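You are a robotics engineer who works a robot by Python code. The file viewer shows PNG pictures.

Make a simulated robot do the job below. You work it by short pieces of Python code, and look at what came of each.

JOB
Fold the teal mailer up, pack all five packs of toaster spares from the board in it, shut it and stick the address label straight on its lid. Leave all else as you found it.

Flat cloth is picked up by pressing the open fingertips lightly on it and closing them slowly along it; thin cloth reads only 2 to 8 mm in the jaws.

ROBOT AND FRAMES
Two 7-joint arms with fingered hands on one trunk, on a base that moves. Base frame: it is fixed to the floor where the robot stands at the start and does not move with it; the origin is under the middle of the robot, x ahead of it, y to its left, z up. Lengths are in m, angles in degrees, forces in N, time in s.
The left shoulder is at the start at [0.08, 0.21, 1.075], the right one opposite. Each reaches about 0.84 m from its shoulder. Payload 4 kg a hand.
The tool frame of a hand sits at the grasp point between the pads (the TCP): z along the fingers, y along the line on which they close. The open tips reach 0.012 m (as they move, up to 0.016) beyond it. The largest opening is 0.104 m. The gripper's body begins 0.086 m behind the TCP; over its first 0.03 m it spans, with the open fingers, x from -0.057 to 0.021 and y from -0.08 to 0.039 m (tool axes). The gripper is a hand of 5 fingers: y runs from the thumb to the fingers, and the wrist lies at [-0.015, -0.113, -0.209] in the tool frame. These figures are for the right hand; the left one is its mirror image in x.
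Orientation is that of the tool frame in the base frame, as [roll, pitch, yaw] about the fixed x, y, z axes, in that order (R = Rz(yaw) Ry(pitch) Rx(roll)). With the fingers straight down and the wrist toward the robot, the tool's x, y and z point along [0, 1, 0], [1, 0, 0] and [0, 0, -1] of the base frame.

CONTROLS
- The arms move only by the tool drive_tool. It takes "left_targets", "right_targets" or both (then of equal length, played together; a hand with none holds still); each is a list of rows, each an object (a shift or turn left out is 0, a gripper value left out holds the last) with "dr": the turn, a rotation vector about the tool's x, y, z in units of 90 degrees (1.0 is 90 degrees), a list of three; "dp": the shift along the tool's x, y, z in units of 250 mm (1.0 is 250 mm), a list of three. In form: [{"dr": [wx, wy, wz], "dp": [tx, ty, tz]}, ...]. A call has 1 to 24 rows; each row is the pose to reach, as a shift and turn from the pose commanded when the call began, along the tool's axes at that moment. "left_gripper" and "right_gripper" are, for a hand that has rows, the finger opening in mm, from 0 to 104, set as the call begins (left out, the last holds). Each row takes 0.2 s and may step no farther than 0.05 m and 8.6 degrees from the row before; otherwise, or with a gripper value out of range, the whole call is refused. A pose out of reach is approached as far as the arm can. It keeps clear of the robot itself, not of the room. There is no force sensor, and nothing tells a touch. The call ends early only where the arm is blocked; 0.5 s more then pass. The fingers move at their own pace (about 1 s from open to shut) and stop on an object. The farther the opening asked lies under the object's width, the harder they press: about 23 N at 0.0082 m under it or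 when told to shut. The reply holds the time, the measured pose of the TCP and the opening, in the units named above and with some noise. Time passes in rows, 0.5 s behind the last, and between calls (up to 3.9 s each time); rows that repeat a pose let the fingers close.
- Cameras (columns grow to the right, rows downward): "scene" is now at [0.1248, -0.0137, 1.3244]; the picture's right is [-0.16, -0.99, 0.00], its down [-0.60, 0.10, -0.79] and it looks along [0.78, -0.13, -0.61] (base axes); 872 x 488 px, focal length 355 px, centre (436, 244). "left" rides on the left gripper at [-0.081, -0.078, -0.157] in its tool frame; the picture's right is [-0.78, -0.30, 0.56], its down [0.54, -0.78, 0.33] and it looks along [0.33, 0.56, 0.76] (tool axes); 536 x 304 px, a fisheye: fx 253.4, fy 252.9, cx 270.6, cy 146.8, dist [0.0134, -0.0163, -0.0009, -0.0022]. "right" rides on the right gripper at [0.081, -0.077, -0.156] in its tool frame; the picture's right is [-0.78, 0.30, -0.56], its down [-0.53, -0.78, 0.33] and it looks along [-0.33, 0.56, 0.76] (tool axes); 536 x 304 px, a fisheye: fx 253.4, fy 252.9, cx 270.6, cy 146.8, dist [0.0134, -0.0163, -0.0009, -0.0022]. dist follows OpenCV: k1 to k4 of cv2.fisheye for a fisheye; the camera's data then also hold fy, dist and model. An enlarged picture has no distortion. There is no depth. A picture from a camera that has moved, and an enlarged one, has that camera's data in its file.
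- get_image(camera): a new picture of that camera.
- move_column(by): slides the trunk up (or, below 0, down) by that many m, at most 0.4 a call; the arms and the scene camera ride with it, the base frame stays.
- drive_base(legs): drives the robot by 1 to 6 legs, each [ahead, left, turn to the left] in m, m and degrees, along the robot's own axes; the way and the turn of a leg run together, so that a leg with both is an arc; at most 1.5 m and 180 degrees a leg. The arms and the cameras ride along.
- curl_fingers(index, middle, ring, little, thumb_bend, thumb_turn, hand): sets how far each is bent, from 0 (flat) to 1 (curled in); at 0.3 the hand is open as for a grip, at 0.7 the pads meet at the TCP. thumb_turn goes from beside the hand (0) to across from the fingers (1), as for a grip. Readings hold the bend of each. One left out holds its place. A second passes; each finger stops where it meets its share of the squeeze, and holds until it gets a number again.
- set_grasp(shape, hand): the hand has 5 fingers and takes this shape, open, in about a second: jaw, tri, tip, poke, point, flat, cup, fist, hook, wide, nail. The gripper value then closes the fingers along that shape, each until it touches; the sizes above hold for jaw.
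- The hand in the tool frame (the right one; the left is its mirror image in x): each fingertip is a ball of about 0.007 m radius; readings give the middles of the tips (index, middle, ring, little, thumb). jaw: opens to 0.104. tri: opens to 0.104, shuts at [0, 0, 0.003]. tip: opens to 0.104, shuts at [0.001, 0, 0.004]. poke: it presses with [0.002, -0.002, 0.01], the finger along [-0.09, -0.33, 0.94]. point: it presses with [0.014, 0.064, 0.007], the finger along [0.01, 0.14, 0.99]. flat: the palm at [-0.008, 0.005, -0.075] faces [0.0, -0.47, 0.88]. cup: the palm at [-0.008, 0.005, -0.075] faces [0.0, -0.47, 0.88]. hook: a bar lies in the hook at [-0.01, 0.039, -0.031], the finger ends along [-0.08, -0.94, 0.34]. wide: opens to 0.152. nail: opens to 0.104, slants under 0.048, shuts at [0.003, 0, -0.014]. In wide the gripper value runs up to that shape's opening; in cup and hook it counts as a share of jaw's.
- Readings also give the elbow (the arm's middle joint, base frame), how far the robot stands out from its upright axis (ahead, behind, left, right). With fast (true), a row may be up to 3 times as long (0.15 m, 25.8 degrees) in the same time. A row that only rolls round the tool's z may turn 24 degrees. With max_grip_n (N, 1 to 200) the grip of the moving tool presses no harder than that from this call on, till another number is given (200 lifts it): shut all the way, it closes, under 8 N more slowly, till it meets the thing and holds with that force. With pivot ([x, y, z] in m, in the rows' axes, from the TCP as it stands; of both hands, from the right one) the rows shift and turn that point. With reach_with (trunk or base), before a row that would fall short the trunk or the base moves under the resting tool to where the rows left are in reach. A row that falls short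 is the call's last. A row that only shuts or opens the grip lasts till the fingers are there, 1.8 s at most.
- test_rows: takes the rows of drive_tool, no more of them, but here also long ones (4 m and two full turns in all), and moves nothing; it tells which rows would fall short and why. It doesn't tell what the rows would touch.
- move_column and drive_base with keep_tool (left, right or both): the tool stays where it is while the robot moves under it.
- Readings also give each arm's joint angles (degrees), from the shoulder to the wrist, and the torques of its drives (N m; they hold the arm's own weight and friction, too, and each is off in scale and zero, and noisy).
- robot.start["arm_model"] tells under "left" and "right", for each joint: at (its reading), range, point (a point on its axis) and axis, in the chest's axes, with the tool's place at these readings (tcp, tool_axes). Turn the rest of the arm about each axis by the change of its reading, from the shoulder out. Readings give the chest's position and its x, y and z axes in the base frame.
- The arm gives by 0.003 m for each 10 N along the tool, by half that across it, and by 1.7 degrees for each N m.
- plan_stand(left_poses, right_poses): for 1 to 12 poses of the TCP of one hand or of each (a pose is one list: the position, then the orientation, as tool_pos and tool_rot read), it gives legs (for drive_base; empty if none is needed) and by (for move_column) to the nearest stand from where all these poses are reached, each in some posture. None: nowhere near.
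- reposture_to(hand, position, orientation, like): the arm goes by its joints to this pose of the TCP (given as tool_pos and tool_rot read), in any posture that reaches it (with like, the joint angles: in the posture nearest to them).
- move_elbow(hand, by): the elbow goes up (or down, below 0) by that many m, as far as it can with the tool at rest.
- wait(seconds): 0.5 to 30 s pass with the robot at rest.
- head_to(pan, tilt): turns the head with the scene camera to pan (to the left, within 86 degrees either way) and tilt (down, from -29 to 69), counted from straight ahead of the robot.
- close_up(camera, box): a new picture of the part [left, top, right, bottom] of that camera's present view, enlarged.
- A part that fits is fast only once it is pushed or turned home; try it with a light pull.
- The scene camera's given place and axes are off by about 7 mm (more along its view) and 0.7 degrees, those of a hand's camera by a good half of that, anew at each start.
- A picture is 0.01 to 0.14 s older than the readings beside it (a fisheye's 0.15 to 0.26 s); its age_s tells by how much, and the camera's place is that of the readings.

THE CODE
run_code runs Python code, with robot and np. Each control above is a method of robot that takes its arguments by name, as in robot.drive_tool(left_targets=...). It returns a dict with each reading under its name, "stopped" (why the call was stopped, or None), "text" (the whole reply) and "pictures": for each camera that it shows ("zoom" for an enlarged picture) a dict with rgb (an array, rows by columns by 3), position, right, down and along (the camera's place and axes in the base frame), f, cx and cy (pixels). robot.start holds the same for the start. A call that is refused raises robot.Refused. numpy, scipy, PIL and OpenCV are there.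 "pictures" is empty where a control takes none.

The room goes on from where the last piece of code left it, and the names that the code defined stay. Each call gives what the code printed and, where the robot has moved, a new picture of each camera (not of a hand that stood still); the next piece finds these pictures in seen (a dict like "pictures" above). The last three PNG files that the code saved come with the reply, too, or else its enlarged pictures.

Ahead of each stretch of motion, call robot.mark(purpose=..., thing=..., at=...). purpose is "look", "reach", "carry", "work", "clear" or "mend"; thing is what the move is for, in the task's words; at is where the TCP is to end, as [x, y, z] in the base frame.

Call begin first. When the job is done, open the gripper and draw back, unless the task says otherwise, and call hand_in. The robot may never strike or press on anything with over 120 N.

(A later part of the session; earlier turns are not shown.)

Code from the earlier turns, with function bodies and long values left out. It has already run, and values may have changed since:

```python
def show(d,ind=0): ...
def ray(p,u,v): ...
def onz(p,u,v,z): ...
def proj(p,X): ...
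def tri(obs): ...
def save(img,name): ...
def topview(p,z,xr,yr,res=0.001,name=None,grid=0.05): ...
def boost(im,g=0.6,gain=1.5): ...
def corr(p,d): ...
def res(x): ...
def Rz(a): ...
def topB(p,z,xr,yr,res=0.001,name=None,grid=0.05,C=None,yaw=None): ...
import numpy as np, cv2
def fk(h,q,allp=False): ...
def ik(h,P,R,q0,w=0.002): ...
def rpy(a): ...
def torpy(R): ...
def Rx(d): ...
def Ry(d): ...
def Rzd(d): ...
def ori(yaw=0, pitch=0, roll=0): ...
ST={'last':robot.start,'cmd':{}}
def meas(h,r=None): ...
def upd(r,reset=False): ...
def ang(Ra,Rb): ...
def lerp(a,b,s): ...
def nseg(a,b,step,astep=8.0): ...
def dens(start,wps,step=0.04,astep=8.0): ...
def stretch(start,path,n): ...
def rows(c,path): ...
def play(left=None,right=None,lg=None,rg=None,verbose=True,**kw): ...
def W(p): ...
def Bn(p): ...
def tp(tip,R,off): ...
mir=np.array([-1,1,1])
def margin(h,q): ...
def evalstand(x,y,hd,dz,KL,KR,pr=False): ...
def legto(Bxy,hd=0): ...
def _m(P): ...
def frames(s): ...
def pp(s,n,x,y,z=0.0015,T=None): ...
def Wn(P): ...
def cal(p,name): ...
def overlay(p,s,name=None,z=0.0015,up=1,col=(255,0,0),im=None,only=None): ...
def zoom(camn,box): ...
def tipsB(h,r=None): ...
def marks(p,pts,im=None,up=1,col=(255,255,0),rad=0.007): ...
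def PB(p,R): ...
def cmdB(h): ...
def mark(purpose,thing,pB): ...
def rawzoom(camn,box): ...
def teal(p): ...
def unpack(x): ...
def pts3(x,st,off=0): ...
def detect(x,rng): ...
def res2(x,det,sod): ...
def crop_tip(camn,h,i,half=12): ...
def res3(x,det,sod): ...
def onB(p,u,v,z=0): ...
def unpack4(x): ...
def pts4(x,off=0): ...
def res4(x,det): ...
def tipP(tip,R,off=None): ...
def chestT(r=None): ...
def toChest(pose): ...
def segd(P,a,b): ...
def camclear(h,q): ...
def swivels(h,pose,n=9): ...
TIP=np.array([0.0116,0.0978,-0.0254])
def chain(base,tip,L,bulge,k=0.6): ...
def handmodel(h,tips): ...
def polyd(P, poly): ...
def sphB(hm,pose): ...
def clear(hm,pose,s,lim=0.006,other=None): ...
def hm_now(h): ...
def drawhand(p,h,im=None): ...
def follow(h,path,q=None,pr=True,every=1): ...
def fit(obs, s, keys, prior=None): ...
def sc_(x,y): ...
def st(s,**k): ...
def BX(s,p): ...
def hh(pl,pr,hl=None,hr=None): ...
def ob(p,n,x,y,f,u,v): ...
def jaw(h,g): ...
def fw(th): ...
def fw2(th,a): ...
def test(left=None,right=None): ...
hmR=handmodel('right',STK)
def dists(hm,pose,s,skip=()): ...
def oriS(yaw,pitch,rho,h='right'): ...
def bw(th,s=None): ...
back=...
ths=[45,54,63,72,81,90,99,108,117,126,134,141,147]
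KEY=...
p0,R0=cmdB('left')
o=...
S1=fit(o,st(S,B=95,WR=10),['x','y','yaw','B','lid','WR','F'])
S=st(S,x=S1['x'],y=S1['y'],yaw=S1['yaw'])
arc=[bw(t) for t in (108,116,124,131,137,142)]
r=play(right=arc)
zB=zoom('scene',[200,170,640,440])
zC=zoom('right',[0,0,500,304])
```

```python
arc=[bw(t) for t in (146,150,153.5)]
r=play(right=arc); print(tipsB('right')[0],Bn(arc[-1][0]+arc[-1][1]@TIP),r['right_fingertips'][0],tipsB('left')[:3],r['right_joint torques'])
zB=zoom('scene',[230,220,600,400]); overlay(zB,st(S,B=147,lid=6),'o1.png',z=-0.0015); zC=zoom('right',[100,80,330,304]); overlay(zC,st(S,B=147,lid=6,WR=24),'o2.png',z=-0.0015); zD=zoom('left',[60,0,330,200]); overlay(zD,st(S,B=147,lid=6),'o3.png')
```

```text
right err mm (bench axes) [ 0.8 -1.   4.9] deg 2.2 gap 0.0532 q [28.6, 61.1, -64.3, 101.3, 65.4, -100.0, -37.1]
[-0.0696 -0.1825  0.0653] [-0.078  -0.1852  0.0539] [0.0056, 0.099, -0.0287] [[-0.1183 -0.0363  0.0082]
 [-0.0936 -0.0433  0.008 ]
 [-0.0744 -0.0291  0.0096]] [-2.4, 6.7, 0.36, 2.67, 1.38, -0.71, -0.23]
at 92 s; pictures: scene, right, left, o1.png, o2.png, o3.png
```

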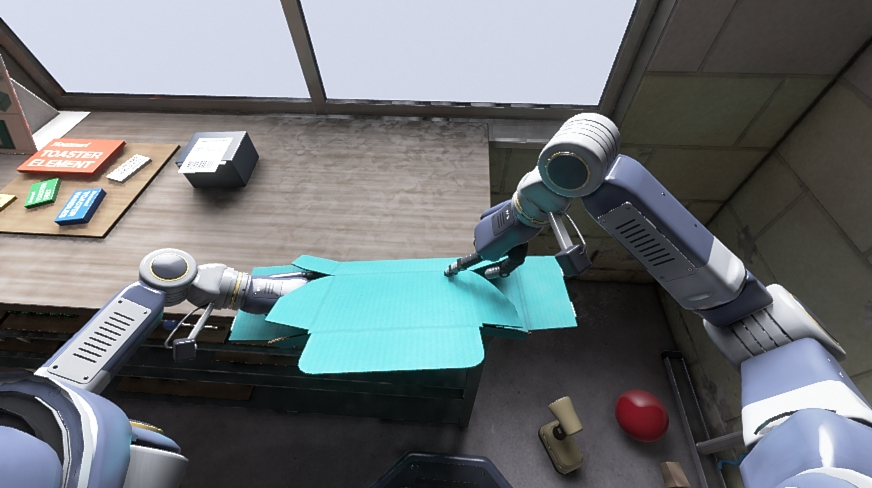

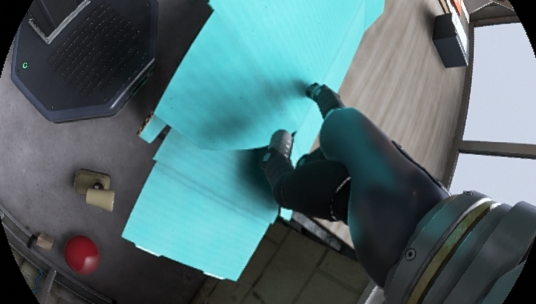

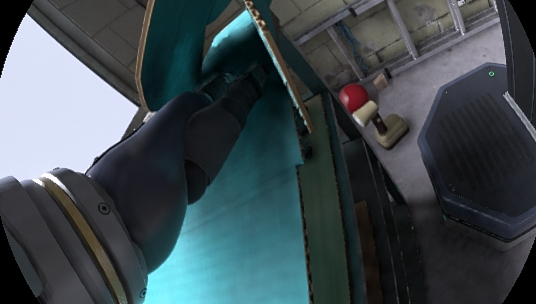

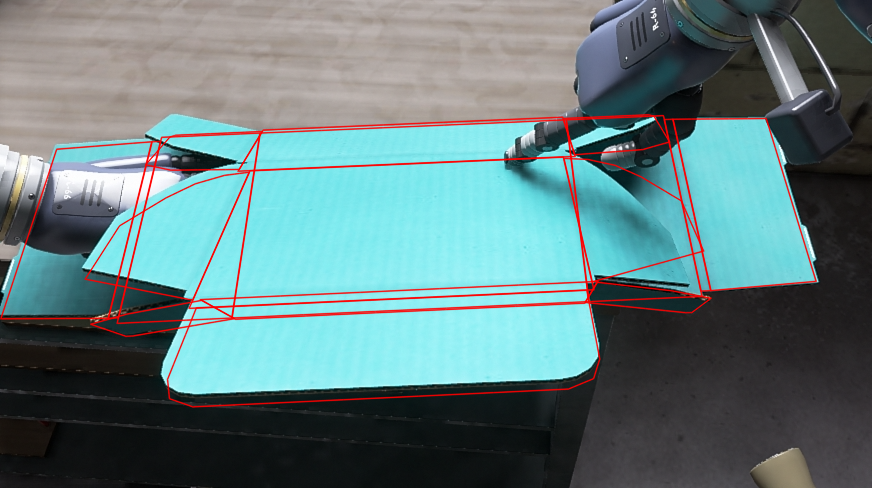

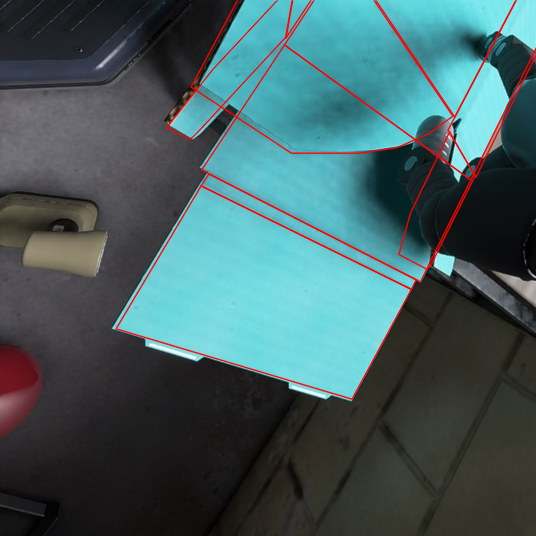

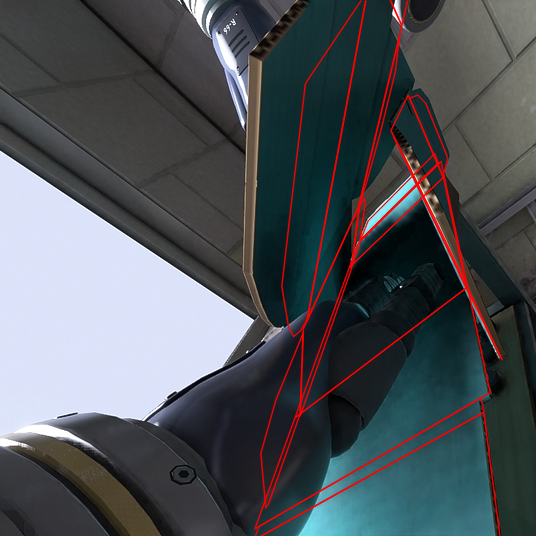

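```python
o=[ob(zB,'lid',0.308,0.113,-1,184,291),ob(zB,'lid',0.308,-0.113,-1,594,276),ob(zB,'B',0.158,0.1215,-1,238,163),ob(zB,'B',0.158,-0.1215,-1,572,151),ob(zB,'WL',0.277,0.183,-1,82,267),ob(zB,'WR',0.277,-0.183,-1,689,283),
 ob(zB,'R2',0.0712,-0.2865,1,770,118),ob(zB,'R2',-0.0712,-0.2865,1,818,281),ob(zB,'BL',0.139,0.1945,-1,145,135),ob(zC,'R2',-0.0712,-0.2865,1,113,328),ob(zC,'R2',0.0712,-0.2865,1,353,401),ob(zD,'WL',0.277,0.183,1,262,62),ob(zD,'WL',0.222,0.183,1,254,275)]
S1=fit(o,st(S,B=143,lid=6,WR=24,BL=-20),['x','y','yaw','B','lid','WR','WL','BL'])
print('R',clear(hm_now('right'),meas('right'),S1,0.01)); print('L',clear(hm_now('left'),meas('left'),S1,0.008))
```

```text
{'x': -0.0808, 'y': -0.1071, 'yaw': 6.4471, 'B': 142.2893, 'lid': 9.1755, 'WR': 26.8458, 'WL': -0.0673, 'BL': -14.7573} res [ 1.1  2.4 -0.4 -0.8 -1.6  0.4  2.8 -2.  -1.1 -1.4  0.2  0.1 -2.7 -0.6 -0.6  0.1 -0.7 -0.1 -1.2  1.9 -1.6 -0.1 -0.8 -0.6  1.6  2.5]
R lid:index3:-1
L base:middle3:-3 B:little2:2 BL:little2:1 L:thumb2:2 bench:middle3:0
at 92 s; pictures: none, as the robot has not moved
```

```python
r=play(right=[bw(156),bw(158)]); print(tipsB('right')[0],r['right_joint torques'])
arc=[bw(t) for t in (148,136,123,110,97,85,74,66)]
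last=tipP(pp(st(S,B=62),'lid',0.185,-0.10,-0.012),oriS(91+S['yaw'],6,-14))
mark('clear','teal mailer back wall',Bn(last[0]))
r=play(right=dens(ST['cmd']['right'],arc+[last],0.035)); print(r['right_fingertips'][0])
zB=zoom('scene',[200,70,640,380]); zC=zoom('right',[0,0,500,304]); zD=zoom('left',[0,0,400,304])
```

```text
right err mm (bench axes) [0.2 0.7 6.2] deg 3.0 gap 0.0512 q [29.4, 59.8, -64.8, 102.3, 65.0, -99.1, -37.2]
[-0.0727 -0.1835  0.0597] [-1.34, 5.95, -1.84, 1.95, 0.72, -1.58, -0.36]
right err mm (bench axes) [-1.8 -0.1 -0. ] deg 0.3 gap 0.0495 q [18.6, 65.9, -47.7, 49.0, 86.3, -87.5, -89.6]
[0.0108, 0.0957, -0.0242]
at 96 s; pictures: scene, right, 186_zoom.png, 187_zoom.png, 188_zoom.png
```

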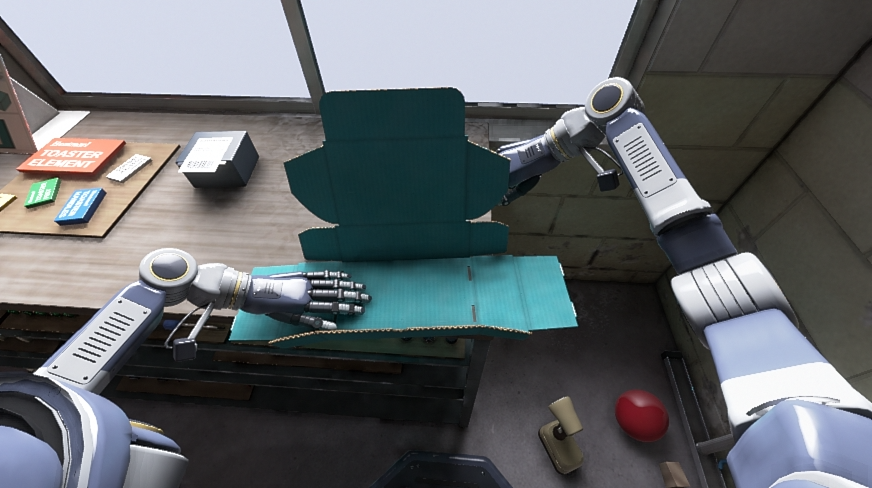

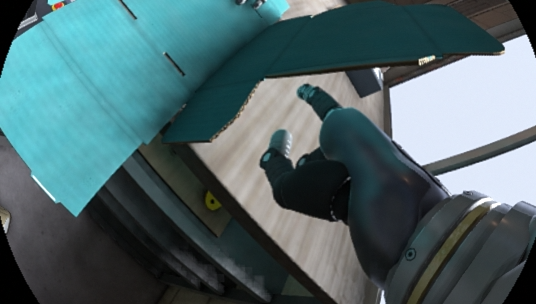

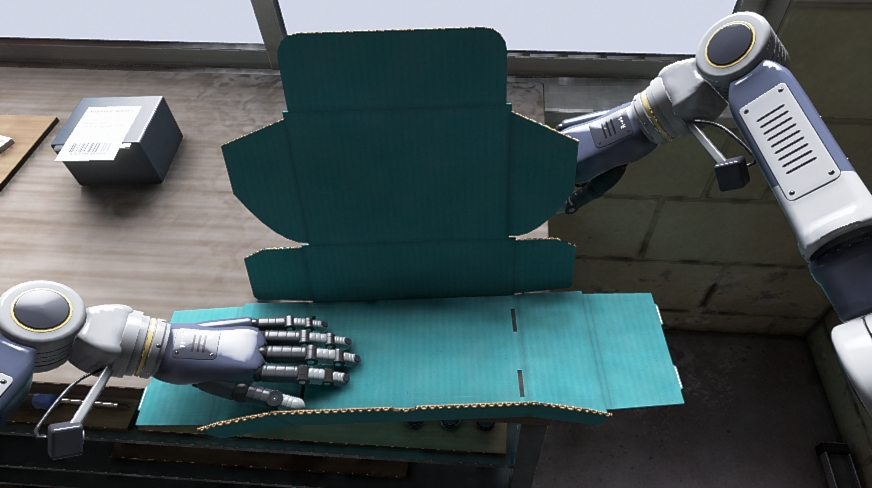

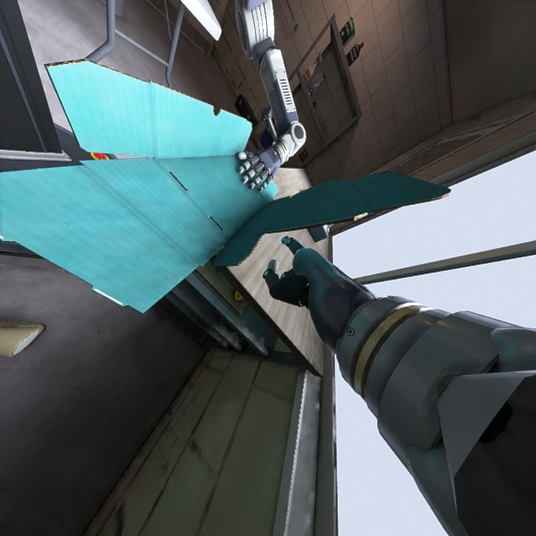

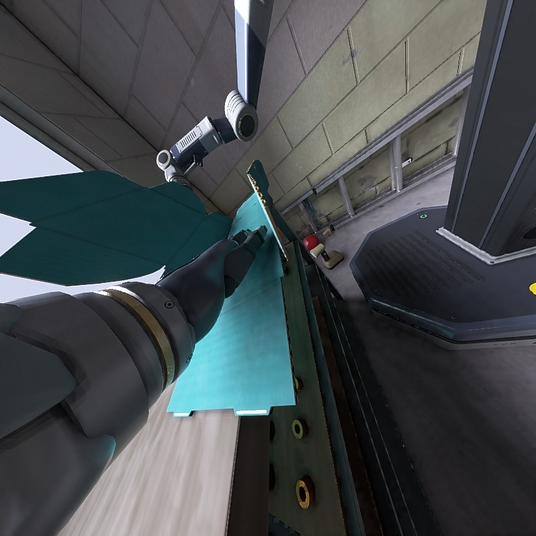

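```python
zE=zoom('scene',[255,300,545,355])
o=[ob(zB,'lid',0.308,0.113,1,282,111),ob(zB,'lid',0.308,-0.113,1,512,104),ob(zB,'B',0.158,0.1215,1,302,246),ob(zB,'B',0.158,-0.1215,1,516,238),ob(zB,'WL',0.277,0.183,1,222,148),ob(zB,'WR',0.277,-0.183,1,578,141),
 ob(zB,'R2',0.0712,-0.2865,1,652,293),ob(zB,'R2',-0.0712,-0.2865,1,684,402),ob(zB,'L2',-0.0712,0.2865,1,136,425),ob(zB,'L2',0.0712,0.2865,1,173,310),ob(zB,'base',0.041,-0.118,1,514,320),ob(zB,'base',-0.041,-0.118,1,521,383),
 ob(zB,'BL',0.139,0.1945,1,245,259),ob(zB,'BR',0.139,-0.1945,1,575,247),ob(zB,'FL',-0.139,0.1945,1,198,427),ob(zB,'FR',-0.139,-0.1945,1,612,412),
 ob(zC,'R2',0.0712,-0.2865,1,145,312),ob(zC,'FR',-0.139,-0.1945,1,46,65),ob(zC,'FR',-0.084,-0.1945,1,80,145),ob(zC,'F',-0.1555,-0.1215,1,150,82),ob(zC,'F',-0.1555,0.1215,1,241,117),ob(zC,'base',-0.041,-0.118,1,178,181),ob(zC,'base',0.041,-0.118,1,217,223),ob(zC,'WR',0.277,-0.183,1,369,213),ob(zC,'BR',0.139,-0.1945,1,238,263),
 ob(zD,'WL',0.277,0.183,1,36,228),ob(zD,'L2',-0.0712,0.2865,1,295,404),ob(zD,'L2',0.0712,0.2865,1,167,412),ob(zD,'FL',-0.139,0.1945,1,247,169)]
o=[q for q in o if not(q[0] is zD and q[1]=='WL')]
S=fit(o,st(S,B=76,WR=12,BL=-5),['x','y','yaw','B','lid','WR','WL','BL','BR','F','FL','FR'])
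overlay(zB,S,'o1.png'); overlay(zC,S,'o2.png'); overlay(zD,S,'o3.png')
```

```text
{'x': -0.0804, 'y': -0.1078, 'yaw': 6.3647, 'B': 73.2946, 'lid': -8.1595, 'WR': 27.348, 'WL': 4.3406, 'BL': -10.5065, 'BR': -8.5571, 'F': 77.9633, 'FL': -10.1169, 'FR': -10.1957} res [  2.8   0.6  -2.3  -0.7  -1.4   2.1  -0.1   1.7  -1.8  -1.8  -2.8  -1.5  -1.3   0.3   0.2   0.8   0.3   1.3   1.2   2.6  -0.   -0.1   0.3   0.5  -1.1  -0.9
   1.3  -0.9  -0.1   3.1   0.7   0.3  -2.9   0.5   0.3   1.   -2.5   0.9   3.5   4.2   6.5   4.4  -0.5  -0.1  -1.2   0.2 -12.1  -0.7  -1.1   0.8   4.9  -6.8
   3.4  -3.6  20.6  36.6]
at 96 s; pictures: o1.png, o2.png, o3.png
```

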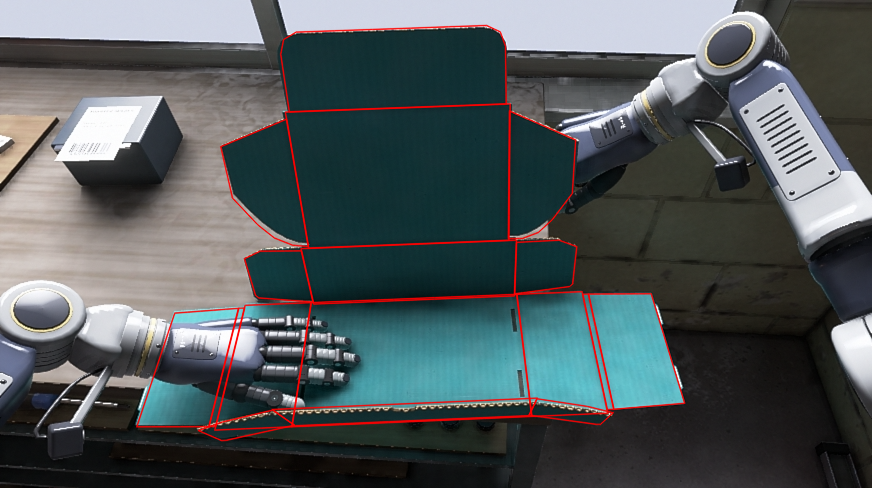

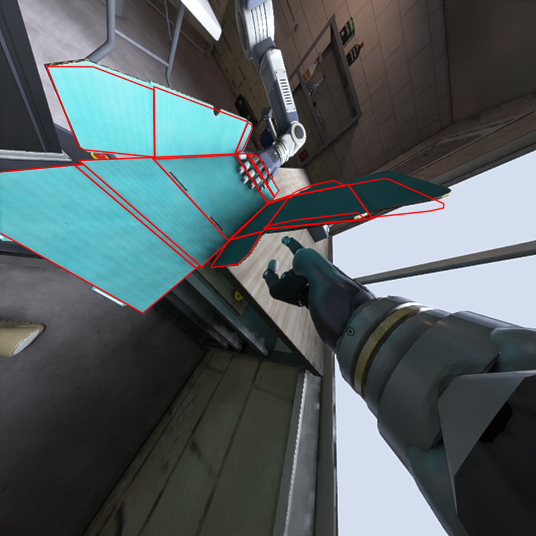

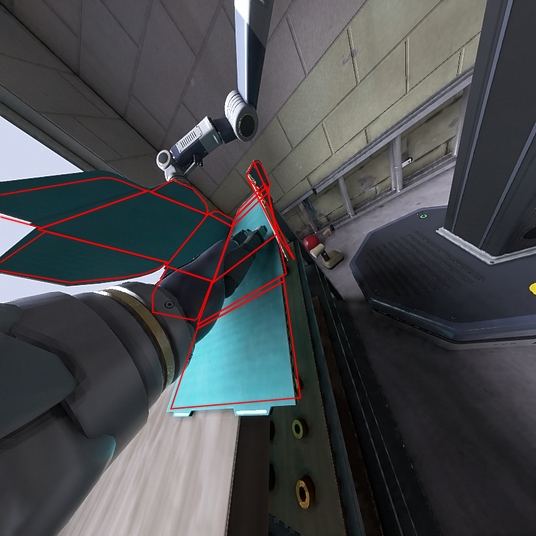

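```python
o2=[q for q in o if not(q[0] is zD and q[1]=='FL') and not(q[0] is zC and q[1]=='WR')]
S=fit(o2,S,['x','y','yaw','B','lid','WR','WL','BL','BR','F','FL','FR'])
from scipy.optimize import minimize
def optpath(h,hm,tipoff,items,x0,pref,skip=('index3',),want=0.008,other=None):
    # items: list of (tip point, state, preferred (yaw,pitch,rho)); returns the angles
    out=[]; x=np.array(x0,float)
    for T,s_,pf in items:
        def c(v):
            P=tipP(T,oriS(*v,h),tipoff); d_=dists(hm,P,s_,skip)
            return np.sum(np.maximum(0,want-d_)**2)*1e6+np.sum(((v-np.array(pf))/np.array(pref))**2)
        x=minimize(c,np.array(pf,float),method='Nelder-Mead',options={'xatol':1,'fatol':0.05,'initial_simplex':np.array(pf,float)+np.vstack([np.zeros(3),np.eye(3)*10])}).x; out.append(x)
    return np.array(out)
def earF(e,s,sg=-1,hh_=0.026,a=0.056):
    n='FR' if sg<0 else 'FL'; s_=st(s,**{n:e}); return pp(s_,n,-0.0776-hh_,sg*(0.1202+a),-0.009),s_
def earB(e,s,sg=-1,hh_=0.026,a=0.056):
    n='BR' if sg<0 else 'BL'; s_=st(s,**{n:e}); return pp(s_,n,0.0776+hh_,sg*(0.1202+a),-0.009),s_
es=[-10,20,50,80,110,130,145]
pfF=[(40,0,0),(48,-5,0),(60,-8,0),(75,-10,0),(90,-12,0),(98,-15,0),(102,-18,0)]
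A=optpath('right',hmR,TIP,[(*earF(e,S),(p[0]+S['yaw'],p[1],p[2])) for e,p in zip(es,pfF)],None,(10,10,15))
for e,a in zip(es,A): T,s_=earF(e,S); print(e,np.round(T,3),np.round(a),clear(hmR,tipP(T,oriS(*a)),s_,0.008,other=(hm_now('left'),meas('left'))))
S_=st(S,FR=78)
pfB=[(98,0,0),(95,-3,0),(90,-5,0),(85,-8,0),(78,-10,0),(70,-12,0),(65,-15,0)]
Bq=optpath('right',hmR,TIP,[(*earB(e,S_),(p[0]+S['yaw'],p[1],p[2])) for e,p in zip(es,pfB)],None,(10,10,15))
for e,a in zip(es,Bq): T,s_=earB(e,S_); print(e,np.round(T,3),np.round(a),clear(hmR,tipP(T,oriS(*a)),s_,0.008,other=(hm_now('left'),meas('left'))))
```

```text
{'x': -0.0795, 'y': -0.1066, 'yaw': 6.0851, 'B': 71.3864, 'lid': -2.2353, 'WR': 21.1361, 'WL': 1.2719, 'BL': -7.9936, 'BR': -6.8697, 'F': 73.6571, 'FL': -5.631, 'FR': -8.6521} res [ 0.8  1.3 -1.8  0.6 -1.2 -0.2 -0.8  0.1 -2.6 -2.4 -0.4 -0.2 -1.8  0.5 -1.1  1.1 -0.3 -0.9  1.2  0.9 -0.8 -0.4 -0.9  0.1 -1.8 -1.4  1.  -0.7 -1.4 -0.1 -0.5
  3.2 -2.5 -0.2 -0.2  0.3  1.2  3.1  0.   0.1  5.3  3.1  0.4  0.1 -0.7  0.2 -1.1  0.7  1.2 -2.4  1.8 -2.5]
-10 [-0.163 -0.29   0.021] [38. 10. -5.] FR:index3:-0
20 [-0.135 -0.289  0.029] [52.  0. -2.] FR:index3:-0
50 [-0.111 -0.274  0.037] [66. -8.  0.] FR:index3:-0
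80 [-0.098 -0.248  0.042] [ 81. -10.   0.] FR:index3:-0
110 [-0.099 -0.219  0.042] [ 96. -12.   0.] FR:index3:-0
130 [-0.108 -0.201  0.04 ] [104. -15.   0.] FR:index3:0
145 [-0.118 -0.191  0.038] [108. -18.   0.] FR:index3:0
-10 [ 0.042 -0.268  0.02 ] [134.  19.  19.] BR:index3:0
20 [ 0.015 -0.273  0.03 ] [114.  10.   9.] BR:index3:-0
50 [-0.012 -0.263  0.038] [97. -2.  1.] BR:index3:-0
80 [-0.03  -0.241  0.043] [91. -8.  0.] BR:index3:0
110 [-0.035 -0.212  0.044] [ 84. -10.   0.] BR:index3:0
130 [-0.03  -0.193  0.042] [ 76. -12.   0.] BR:index3:0
145 [-0.023 -0.18   0.039] [ 71. -15.   0.] BR:index3:0
at 96 s; pictures: none, as the robot has not moved
```

```python
a1=zoom('right',[60,0,330,170]); b1=zoom('scene',[400,290,540,345]); c1=zoom('right',[250,0,536,160])
t0=ST['last']['time_s']; r=upd(robot.wait(seconds=10))
a2=zoom('right',[60,0,330,170]); b2=zoom('scene',[400,290,540,345]); c2=zoom('right',[250,0,536,160])
def mix(a,b):
    ga=a['rgb'].mean(2); gb=b['rgb'].mean(2); return np.clip(np.dstack([ga,gb,gb])*1.3,0,255)
save(mix(b1,b2),'o1.png'); save(mix(c1,c2),'o2.png'); overlay(b2,S,'o3.png')
```

```text
at 106 s; pictures: scene, o1.png, o2.png, o3.png
```

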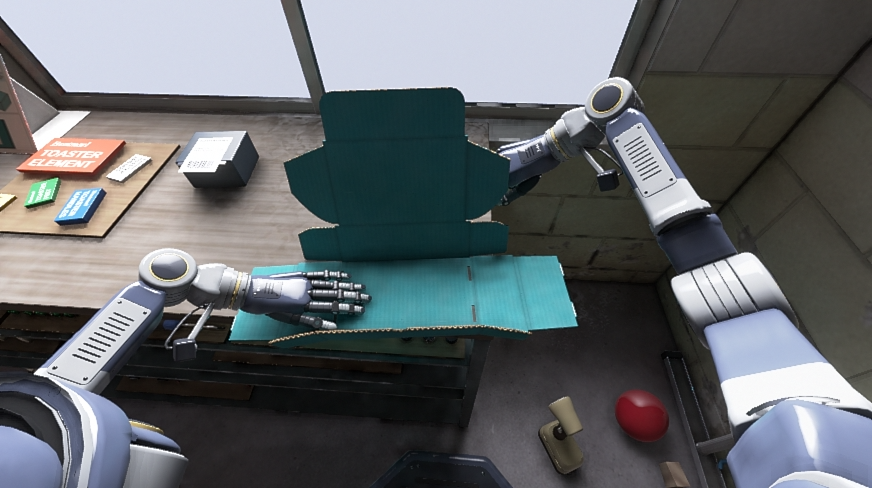

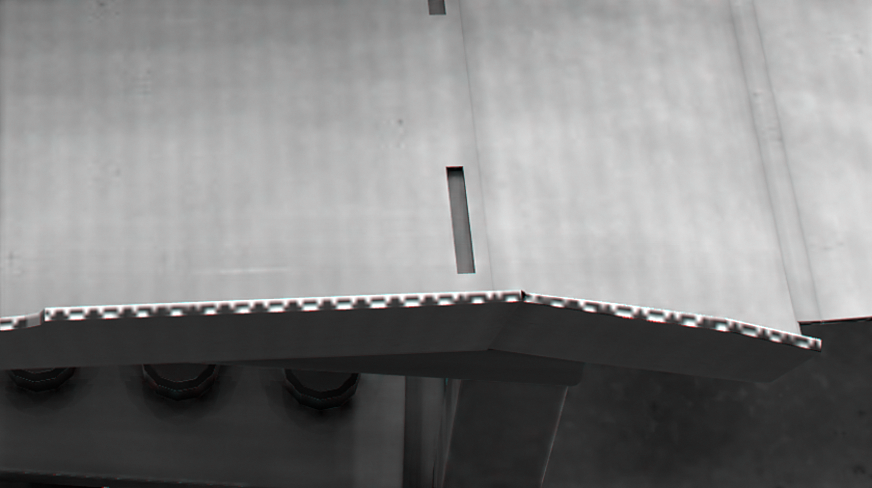

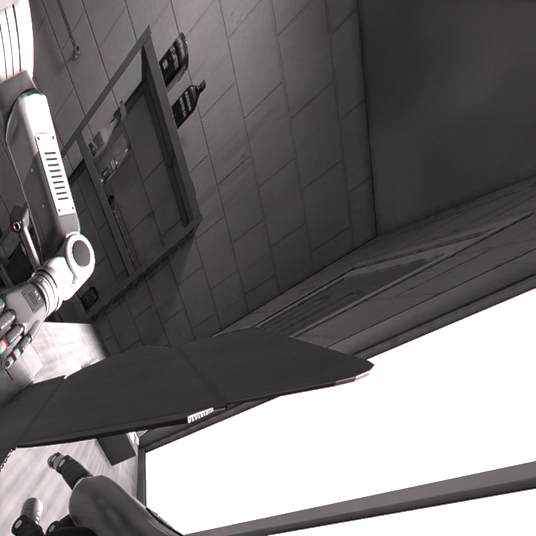

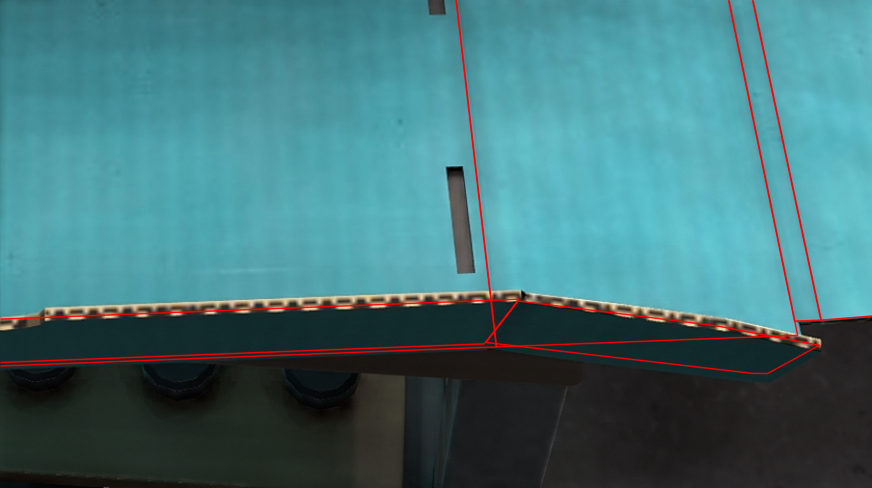

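```python
S['F']=75.5
def keyori(K,e,s,h='right'):
    k=[np.interp(e,K[:,0],K[:,i]) for i in (1,2,3)]; sg=1 if h=='right' else -1
    return oriS(sg*k[0]+s['yaw'],k[1],k[2],h)
KB=np.array([[-25,96,6,0],[20,94,0,0],[50,90,-5,0],[80,85,-9,0],[110,78,-11,0],[130,70,-13,0],[160,63,-16,0]])
KF=np.array([[-25,30,6,0],[20,45,-2,0],[50,60,-10,0],[80,72,-18,0],[110,85,-24,0],[130,92,-26,0],[160,98,-27,0]])
def eB(e,s): return tipP(earB(e,s)[0],keyori(KB,e,s))
def eF(e,s): return tipP(earF(e,s)[0],keyori(KF,e,s))
def tipof(p,off=None): return np.round(Bn(p[0]+p[1]@(TIP if off is None else off)),3)
hmLn=hm_now('left')
for e in (-22,-5,20,50,80,110,130,148): print('B',e,tipof(eB(e,S)),clear(hmR,eB(e,S),st(S,BR=max(e,-7)),0.006,other=(hmLn,meas('left'))))
for e in (-22,-5,20,50,80,110,130,148): print('F',e,tipof(eF(e,S)),clear(hmR,eF(e,S),st(S,BR=75,FR=max(e,-8)),0.006,other=(hmLn,meas('left'))))
A=optpath('right',hmR,TIP,[(*earF(e,st(S,BR=75)),(p[0]+S['yaw'],p[1],p[2])) for e,p in zip(es,pfF)],None,(10,10,15))
for e,a in zip(es,A): T,s_=earF(e,st(S,BR=75)); print(e,np.round(T,3),np.round(a),clear(hmR,tipP(T,oriS(*a)),s_,0.008))
```

```text
B -22 [ 0.052 -0.262  0.017] 
B -5 [ 0.038 -0.27   0.022] BR:index2:-3
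B 20 [ 0.015 -0.273  0.03 ] BR:index3:0
B 50 [-0.012 -0.263  0.038] BR:index3:-0
B 80 [-0.03  -0.241  0.043] BR:index3:-0
B 110 [-0.035 -0.212  0.044] BR:index3:-0
B 130 [-0.03  -0.193  0.042] BR:index3:0
B 148 [-0.021 -0.178  0.038] BR:index3:0
F -22 [-0.173 -0.286  0.019] 
F -5 [-0.158 -0.291  0.023] FR:index3:0
F 20 [-0.134 -0.289  0.029] FR:index3:-0
F 50 [-0.11  -0.274  0.036] FR:index3:-0
F 80 [-0.097 -0.248  0.04 ] FR:index3:-0
F 110 [-0.098 -0.219  0.041] FR:index3:0
F 130 [-0.107 -0.201  0.039] FR:index3:-0
F 148 [-0.119 -0.189  0.036] FR:index3:-0
-10 [-0.163 -0.29   0.022] [38.  9. -5.] FR:index3:0
20 [-0.134 -0.289  0.029] [52. -1. -1.] FR:index3:-0
50 [-0.11  -0.274  0.036] [66. -8.  0.] FR:index3:-0
80 [-0.097 -0.248  0.04 ] [ 81. -10.   0.] FR:index3:-0
110 [-0.098 -0.219  0.041] [ 96. -12.   0.] FR:index3:0
130 [-0.107 -0.201  0.039] [104. -15.   0.] FR:index3:0
145 [-0.117 -0.19   0.037] [103. -18.   3.] FR:index3:0 BR:little1:8
at 106 s; pictures: none, as the robot has not moved
```

```python
KF=np.array([[-25,30,9,0],[20,45,-1,0],[50,60,-8,0],[80,74,-11,0],[110,88,-14,0],[130,94,-17,0],[160,96,-20,0]])
def check(h,hm,path,s,lim=0.006,off=None):
    o_='left' if h=='right' else 'right'; oth=(hm_now(o_),meas(o_))
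    for i,p in enumerate(path):
        c=clear(hm,p,s,lim,other=oth)
        if c: print(h,i,tipof(p,off) if off is not False else np.round(Bn(p[0]),3),c)
pr=dens(ST['cmd']['right'],[tipP([0.07,-0.255,0.055],oriS(100,6,-5)),eB(-22,S)],0.03)
check('right',hmR,pr,S)
arc=[eB(e,S) for e in list(range(-10,141,15))]
follow('right',pr+arc,every=4); test(right=pr+arc)
mark('work','teal mailer right back ear',Bn(arc[-1][0]))
r=play(right=pr+arc); print(tipsB('right')[0],tipof(arc[-1]),r['right_fingertips'][0])
zB=zoom('scene',[380,190,600,350]); overlay(zB,st(S,BR=140),'o1.png'); zC=zoom('right',[150,0,400,200]); overlay(zC,st(S,BR=140),'o2.png')
```

```text
0 [ 21.  68. -55.  44.  93. -87. -92.] e0 cam0.070 elbow [-0.16 -0.52  0.19]
4 [ 24.  70. -73.  35. 107. -87. -97.] e0 cam0.071 elbow [-0.17 -0.54  0.21]
8 [ 40.  73. -84.  66. 106. -80. -77.] e0 cam0.082 elbow [-0.21 -0.61  0.23]
12 [ 44.  77. -88.  88.  97. -72. -47.] e0 cam0.105 elbow [-0.22 -0.63  0.25]
15 [ 38.  79. -89.  95.  86. -70. -19.] e0 cam0.115 elbow [-0.2  -0.61  0.26]
every row is in reach
right fingertips at the last pose, as now bent (base frame): [[0.765, -0.177, 0.799], [0.805, -0.263, 0.856], [0.82, -0.26, 0.862], [0.832, -0.258, 0.866], [0.771, -0.239, 0.817]]
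right err mm (bench axes) [-0.8  1.  -1.2] deg 0.2 gap 0.0465 q [31.1, 53.1, -61.6, 95.3, 62.4, -95.1, -25.8]
[-0.0285 -0.1886  0.0356] [-0.026 -0.184  0.04 ] [0.0122, 0.0931, -0.0208]
at 110 s; pictures: scene, right, o1.png, o2.png
```

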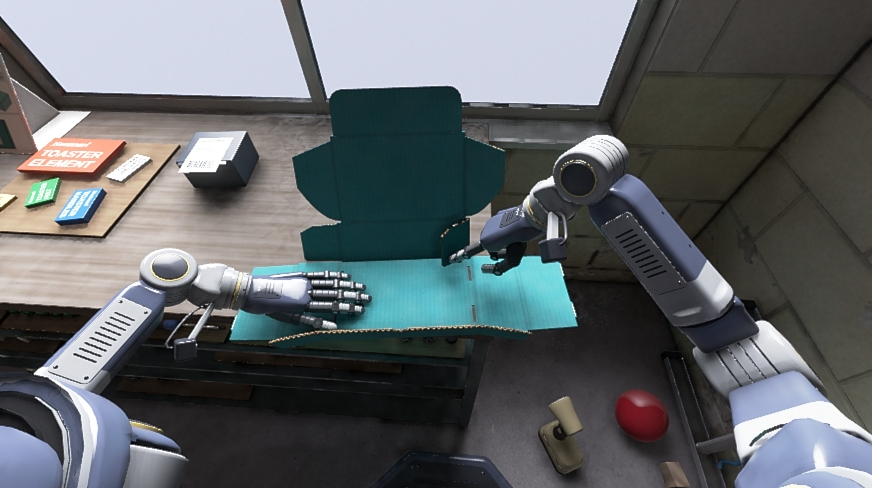

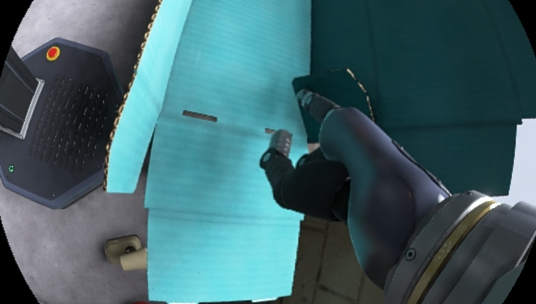

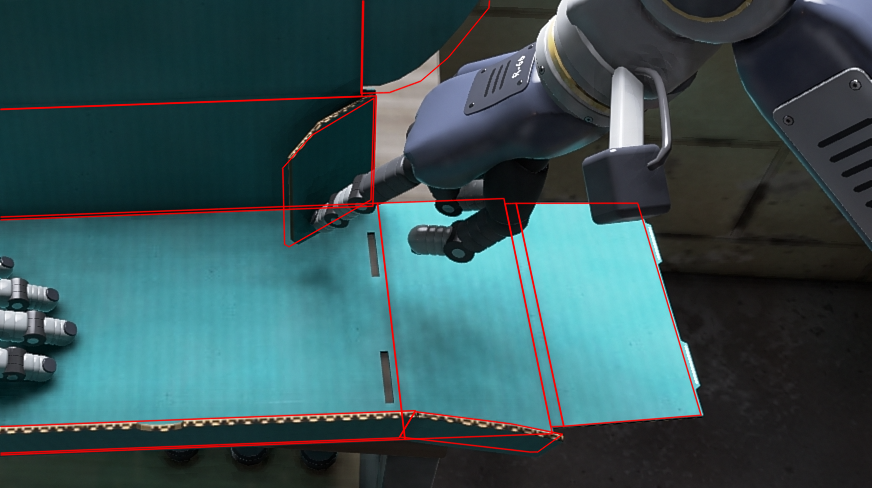

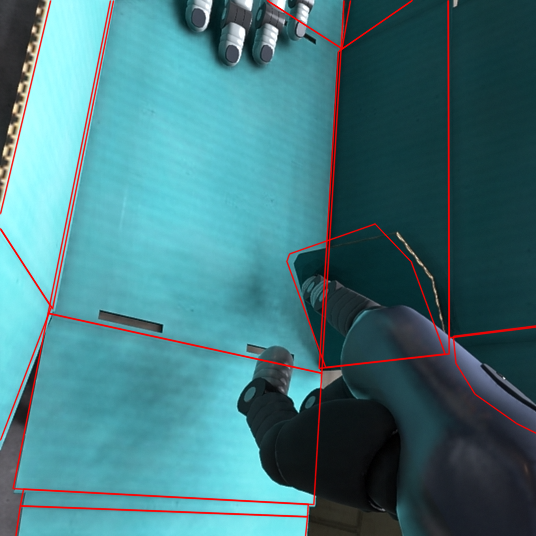

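```python
arc=[eB(e,S) for e in (148,155,140,120,100,82)]
S2=st(S,BR=78)
out=dens(arc[-1],[tipP(BX(S,[0.015,-0.175,0.075]),keyori(KB,100,S)),tipP(BX(S,[-0.06,-0.20,0.115]),ori(60,0)),tipP(BX(S,[-0.125,-0.195,0.09]),keyori(KF,-10,S)),tipP(BX(S,[-0.125,-0.178,0.04]),keyori(KF,-25,S)),eF(-22,S)],0.035)
check('right',hmR,out,S2)
arc2=[eF(e,S) for e in list(range(-10,141,15))+[148,155]]
follow('right',arc+out+arc2,every=4); test(right=arc+out+arc2)
```

```text
0 [ 32.  58. -68.  94.  66. -90. -21.] e0 cam0.110 elbow [-0.21 -0.56  0.15]
4 [ 43.  72. -83.  89.  90. -77. -44.] e0 cam0.103 elbow [-0.22 -0.62  0.22]
8 [ 61.  79. -86. 101.  99. -74. -42.] e0 cam0.106 elbow [-0.29 -0.67  0.26]
12 [ 97.  78. -95. 134.  90. -58. -20.] e0 cam0.116 elbow [-0.48 -0.69  0.25]
14 [ 105.  105. -128.  146.   68.  -14.   -1.] e5 cam0.116 elbow [-0.51 -0.68  0.4 ]
16 [ 106.   83. -146.  144.   13.  -26.   34.] e6 cam0.116 elbow [-0.51 -0.69  0.3 ]
17 [ 106.   75. -146.  140.   17.  -30.   26.] e4 cam0.116 elbow [-0.51 -0.69  0.25]
20 [  78.   96. -125.  132.   61.  -25.   13.] e0 cam0.116 elbow [-0.37 -0.7   0.36]
24 [ 57.  80. -95. 108.  93. -66. -32.] e0 cam0.114 elbow [-0.27 -0.67  0.27]
28 [ 36.  83. -92.  98.  95. -75. -42.] e0 cam0.106 elbow [-0.19 -0.6   0.28]
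30 [ 34.  83. -92.  99.  94. -75. -39.] e0 cam0.107 elbow [-0.18 -0.59  0.28]
right hand would fall short: row 8, 9, 10, 11 (row 8: joint 1, 6 at its end (1 is at the shoulder); short by 0.039 m and 8.0 degrees; another posture of the arm reaches the last pose; with reach_with the robot looks for a place from which the rows are in reach)
right fingertips at the last pose, as now bent (base frame): [[0.683, -0.223, 0.793], [0.751, -0.277, 0.86], [0.762, -0.267, 0.866], [0.771, -0.259, 0.87], [0.712, -0.274, 0.818]]
at 110 s; pictures: scene
```

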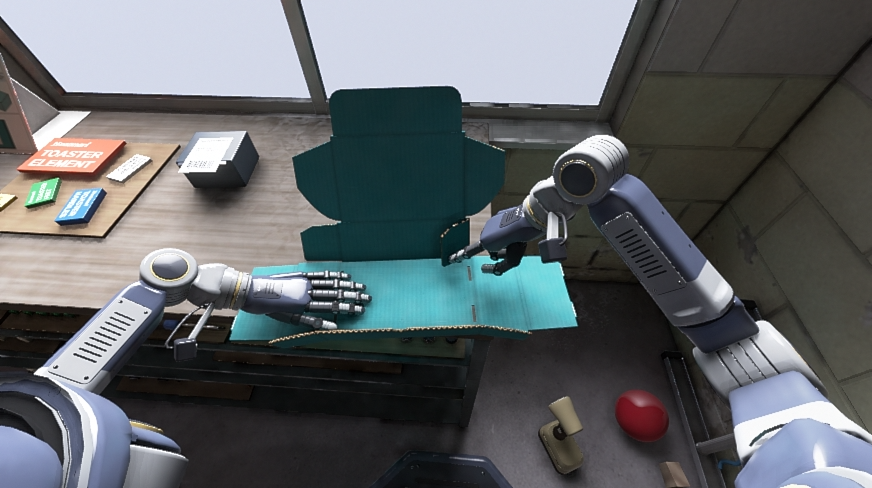

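```python
KF=np.array([[-25,80,-6,0],[20,80,-8,0],[50,82,-10,0],[80,85,-12,0],[110,90,-14,0],[130,94,-17,0],[160,96,-20,0]])
out=dens(arc[-1],[tipP(BX(S,[0.005,-0.18,0.06]),keyori(KB,85,S)),tipP(BX(S,[-0.06,-0.21,0.075]),keyori(KF,0,S)),tipP(BX(S,[-0.115,-0.208,0.055]),keyori(KF,-10,S)),tipP(BX(S,[-0.118,-0.19,0.03]),keyori(KF,-25,S)),eF(-22,S)],0.035)
check('right',hmR,out,S2)
arc2=[eF(e,S) for e in list(range(-10,141,15))+[148,155]]
for e in (-10,20,50,80,110,148): print('F',e,tipof(eF(e,S)),clear(hmR,eF(e,S),st(S,BR=78,FR=max(e,-8)),0.008))
follow('right',arc+out+arc2,every=4); test(right=arc+out+arc2)
```

```text
right 8 [-0.173 -0.286  0.019] FR:index2:4
F -10 [-0.163 -0.29   0.022] FR:index2:-5
F 20 [-0.134 -0.289  0.029] FR:index3:-0
F 50 [-0.11  -0.274  0.036] FR:index3:0
F 80 [-0.097 -0.248  0.04 ] FR:index3:-0
F 110 [-0.098 -0.219  0.041] FR:index3:0
F 148 [-0.119 -0.189  0.036] FR:index3:0
0 [ 32.  58. -68.  94.  66. -90. -21.] e0 cam0.110 elbow [-0.21 -0.56  0.15]
4 [ 43.  72. -83.  89.  90. -77. -44.] e0 cam0.103 elbow [-0.22 -0.62  0.22]
8 [ 59.  78. -88.  96. 102. -77. -55.] e0 cam0.097 elbow [-0.28 -0.67  0.25]
12 [ 82.  78. -96. 116. 101. -72. -56.] e0 cam0.101 elbow [-0.39 -0.7   0.25]
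16 [ 73.  74. -98. 112.  94. -69. -50.] e0 cam0.106 elbow [-0.35 -0.69  0.23]
20 [ 56.  77. -92. 103.  95. -73. -46.] e0 cam0.105 elbow [-0.27 -0.66  0.25]
24 [ 39.  81. -91.  97.  96. -75. -44.] e0 cam0.105 elbow [-0.2  -0.61  0.27]
27 [ 34.  83. -92.  99.  94. -75. -39.] e0 cam0.107 elbow [-0.18 -0.59  0.28]
every row is in reach
right fingertips at the last pose, as now bent (base frame): [[0.683, -0.223, 0.793], [0.751, -0.277, 0.86], [0.762, -0.267, 0.866], [0.771, -0.259, 0.87], [0.712, -0.274, 0.818]]
at 110 s; pictures: scene
```

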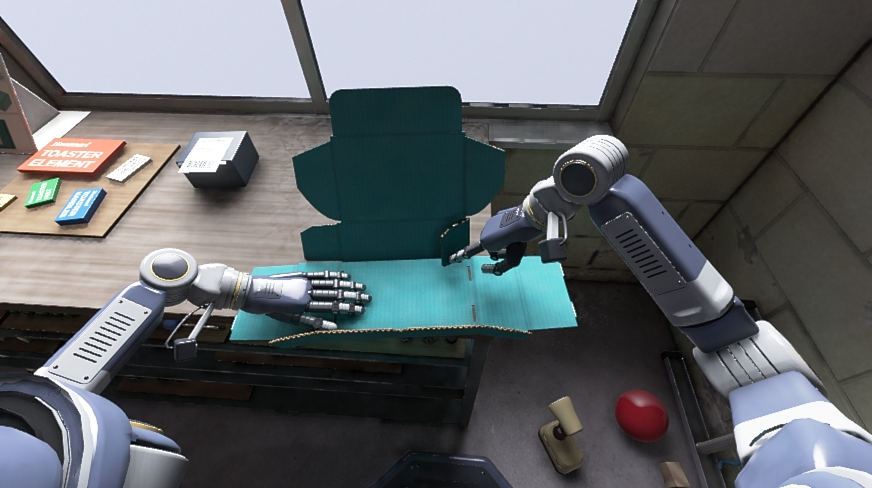

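```python
arc=[eB(e,S) for e in (148,155,140,120,100,82,66)]
out=dens(arc[-1],[tipP(BX(S,[0.015,-0.185,0.055]),keyori(KB,75,S)),tipP(BX(S,[-0.06,-0.21,0.07]),keyori(KF,0,S)),tipP(BX(S,[-0.115,-0.208,0.055]),keyori(KF,-10,S)),tipP(BX(S,[-0.118,-0.19,0.03]),keyori(KF,-25,S)),eF(-22,S)],0.035)
r=play(right=arc+out)
zB=zoom('scene',[380,190,600,350])
mark('work','teal mailer right front ear',Bn(arc2[-1][0]))
r=play(right=arc2); print(tipsB('right')[0],tipof(arc2[-1]),r['right_fingertips'][0])
overlay(zB,st(S,BR=75),'o1.png'); zB2=zoom('scene',[380,190,600,350]); overlay(zB2,st(S,BR=75,FR=148),'o2.png')
```

```text
right err mm (bench axes) [-0.2 -0.5  0.7] deg 0.2 gap 0.0492 q [79.9, 45.5, -86.3, 117.3, 75.8, -93.4, -52.8]
right err mm (bench axes) [-0.9 -0.5 -0.9] deg 0.2 gap 0.0459 q [32.4, 63.9, -74.8, 99.8, 77.2, -94.5, -39.8]
[-0.1286 -0.1922  0.0305] [-0.125 -0.185  0.035] [0.0162, 0.0932, -0.0204]
at 118 s; pictures: scene, right, left, o1.png, o2.png
```

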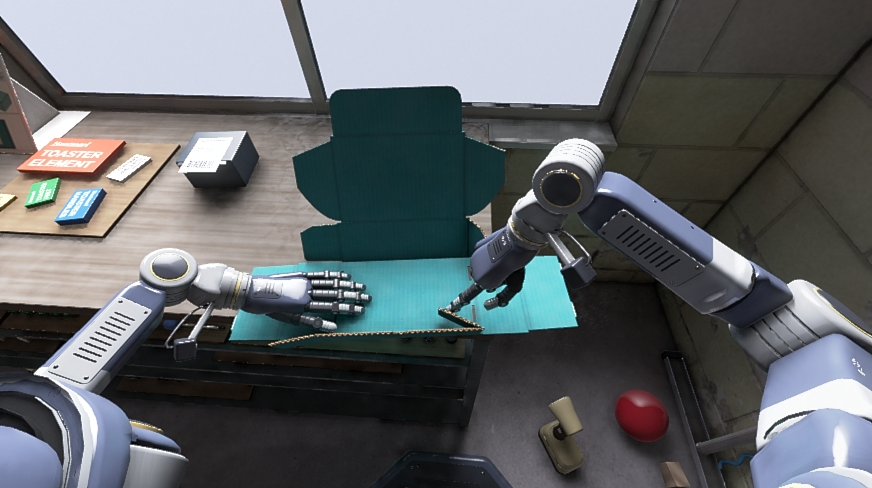

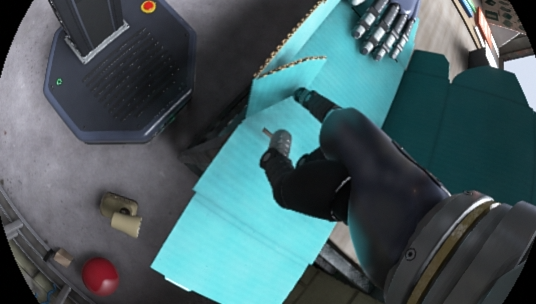

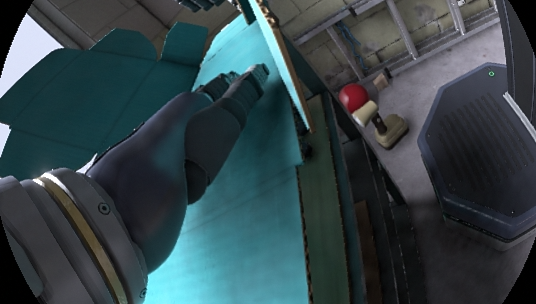

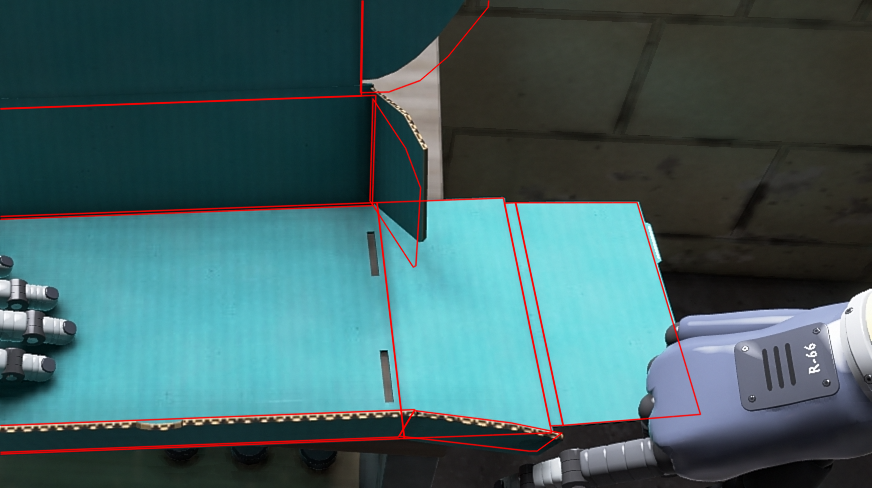

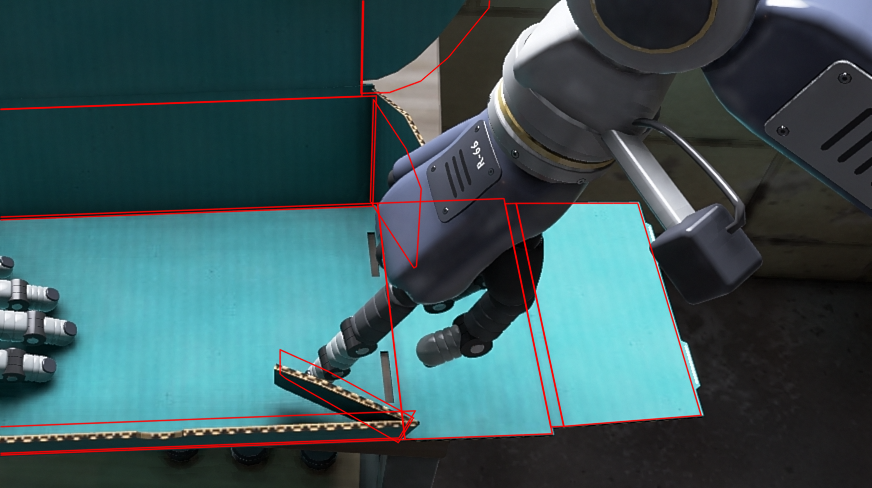

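```python
S.update(B=66,BR=70,FR=70,F=72)
rel=[eF(e,S) for e in (140,120,100,82,66)]
Rs=oriS(88+S['yaw'],19,0)
out=dens(rel[-1],[tipP(BX(S,[-0.025,-0.22,0.045]),oriS(88+S['yaw'],0,0)),tipP(BX(S,[-0.012,-0.305,0.03]),oriS(88+S['yaw'],14,0)),tipP(BX(S,[-0.01,-0.308,-0.012]),Rs),tipP(BX(S,[-0.01,-0.275,-0.02]),Rs)],0.04)
check('right',hmR,out,S)
def sw(th,a=0.0685,sg=-1):
    n='R' if sg<0 else 'L'; k=np.clip((th-30)/60,0,1)
    return tipP(pp(st(S,**{n:th}),n,-0.008,sg*(0.1231+a),-0.009),oriS(-sg*88+S['yaw'],19-12*k,0,'right' if sg<0 else 'left'),TIP*(1 if sg<0 else mir))
arc=[tipP(BX(S,[-0.01,-0.25,-0.008]),Rs),tipP(BX(S,[-0.01,-0.225,0.006]),Rs),tipP(BX(S,[-0.009,-0.203,0.018]),Rs)]+[sw(t) for t in (30,40,50,60,70,79,87)]
for p,t in zip(arc,[0,10,20,30,40,50,60,70,79,87]): print(t,tipof(p),clear(hmR,p,st(S,R=t,BR=90,FR=90),0.004))
follow('right',rel+out+arc,every=4); test(right=rel+out+arc)
```

```text
0 [-0.063 -0.356 -0.008] R2:index2:-8
10 [-0.066 -0.331  0.006] R2:index1:-6
20 [-0.067 -0.309  0.018] R:index3:3 R1:index3:2 R2:index2:1
30 [-0.068 -0.293  0.028] R:index3:-0 R1:index3:1 R2:index2:1
40 [-0.068 -0.288  0.039] R:index3:-0 R1:index3:2 R2:index3:3
50 [-0.069 -0.281  0.048] R:index3:0 R1:index3:3
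60 [-0.07  -0.272  0.056] R:index3:-0 R1:index3:4
70 [-0.071 -0.262  0.063] R:index3:-0
79 [-0.072 -0.252  0.067] R:index3:0
87 [-0.073 -0.242  0.069] R:index3:-0
0 [ 36.  72. -82.  98.  86. -86. -41.] e0 cam0.098 elbow [-0.2  -0.59  0.22]
4 [ 56.  76. -91. 103.  95. -74. -46.] e0 cam0.104 elbow [-0.27 -0.66  0.24]
8 [ 65.  68. -88.  71. 115. -85. -92.] e0 cam0.073 elbow [-0.32 -0.67  0.2 ]
12 [  60.   58.  -87.   54.  117.  -87. -107.] e0 cam0.075 elbow [-0.31 -0.64  0.16]
16 [ 60.  56. -85.  74. 112. -80. -89.] e0 cam0.080 elbow [-0.31 -0.63  0.15]
20 [ 57.  63. -84.  85. 108. -77. -73.] e0 cam0.087 elbow [-0.29 -0.64  0.18]
22 [ 54.  66. -84.  88. 106. -75. -67.] e0 cam0.092 elbow [-0.28 -0.64  0.19]
every row is in reach
right fingertips at the last pose, as now bent (base frame): [[0.76, -0.249, 0.823], [0.827, -0.329, 0.847], [0.841, -0.323, 0.853], [0.852, -0.318, 0.856], [0.78, -0.308, 0.822]]
at 119 s; pictures: scene, right, left
```

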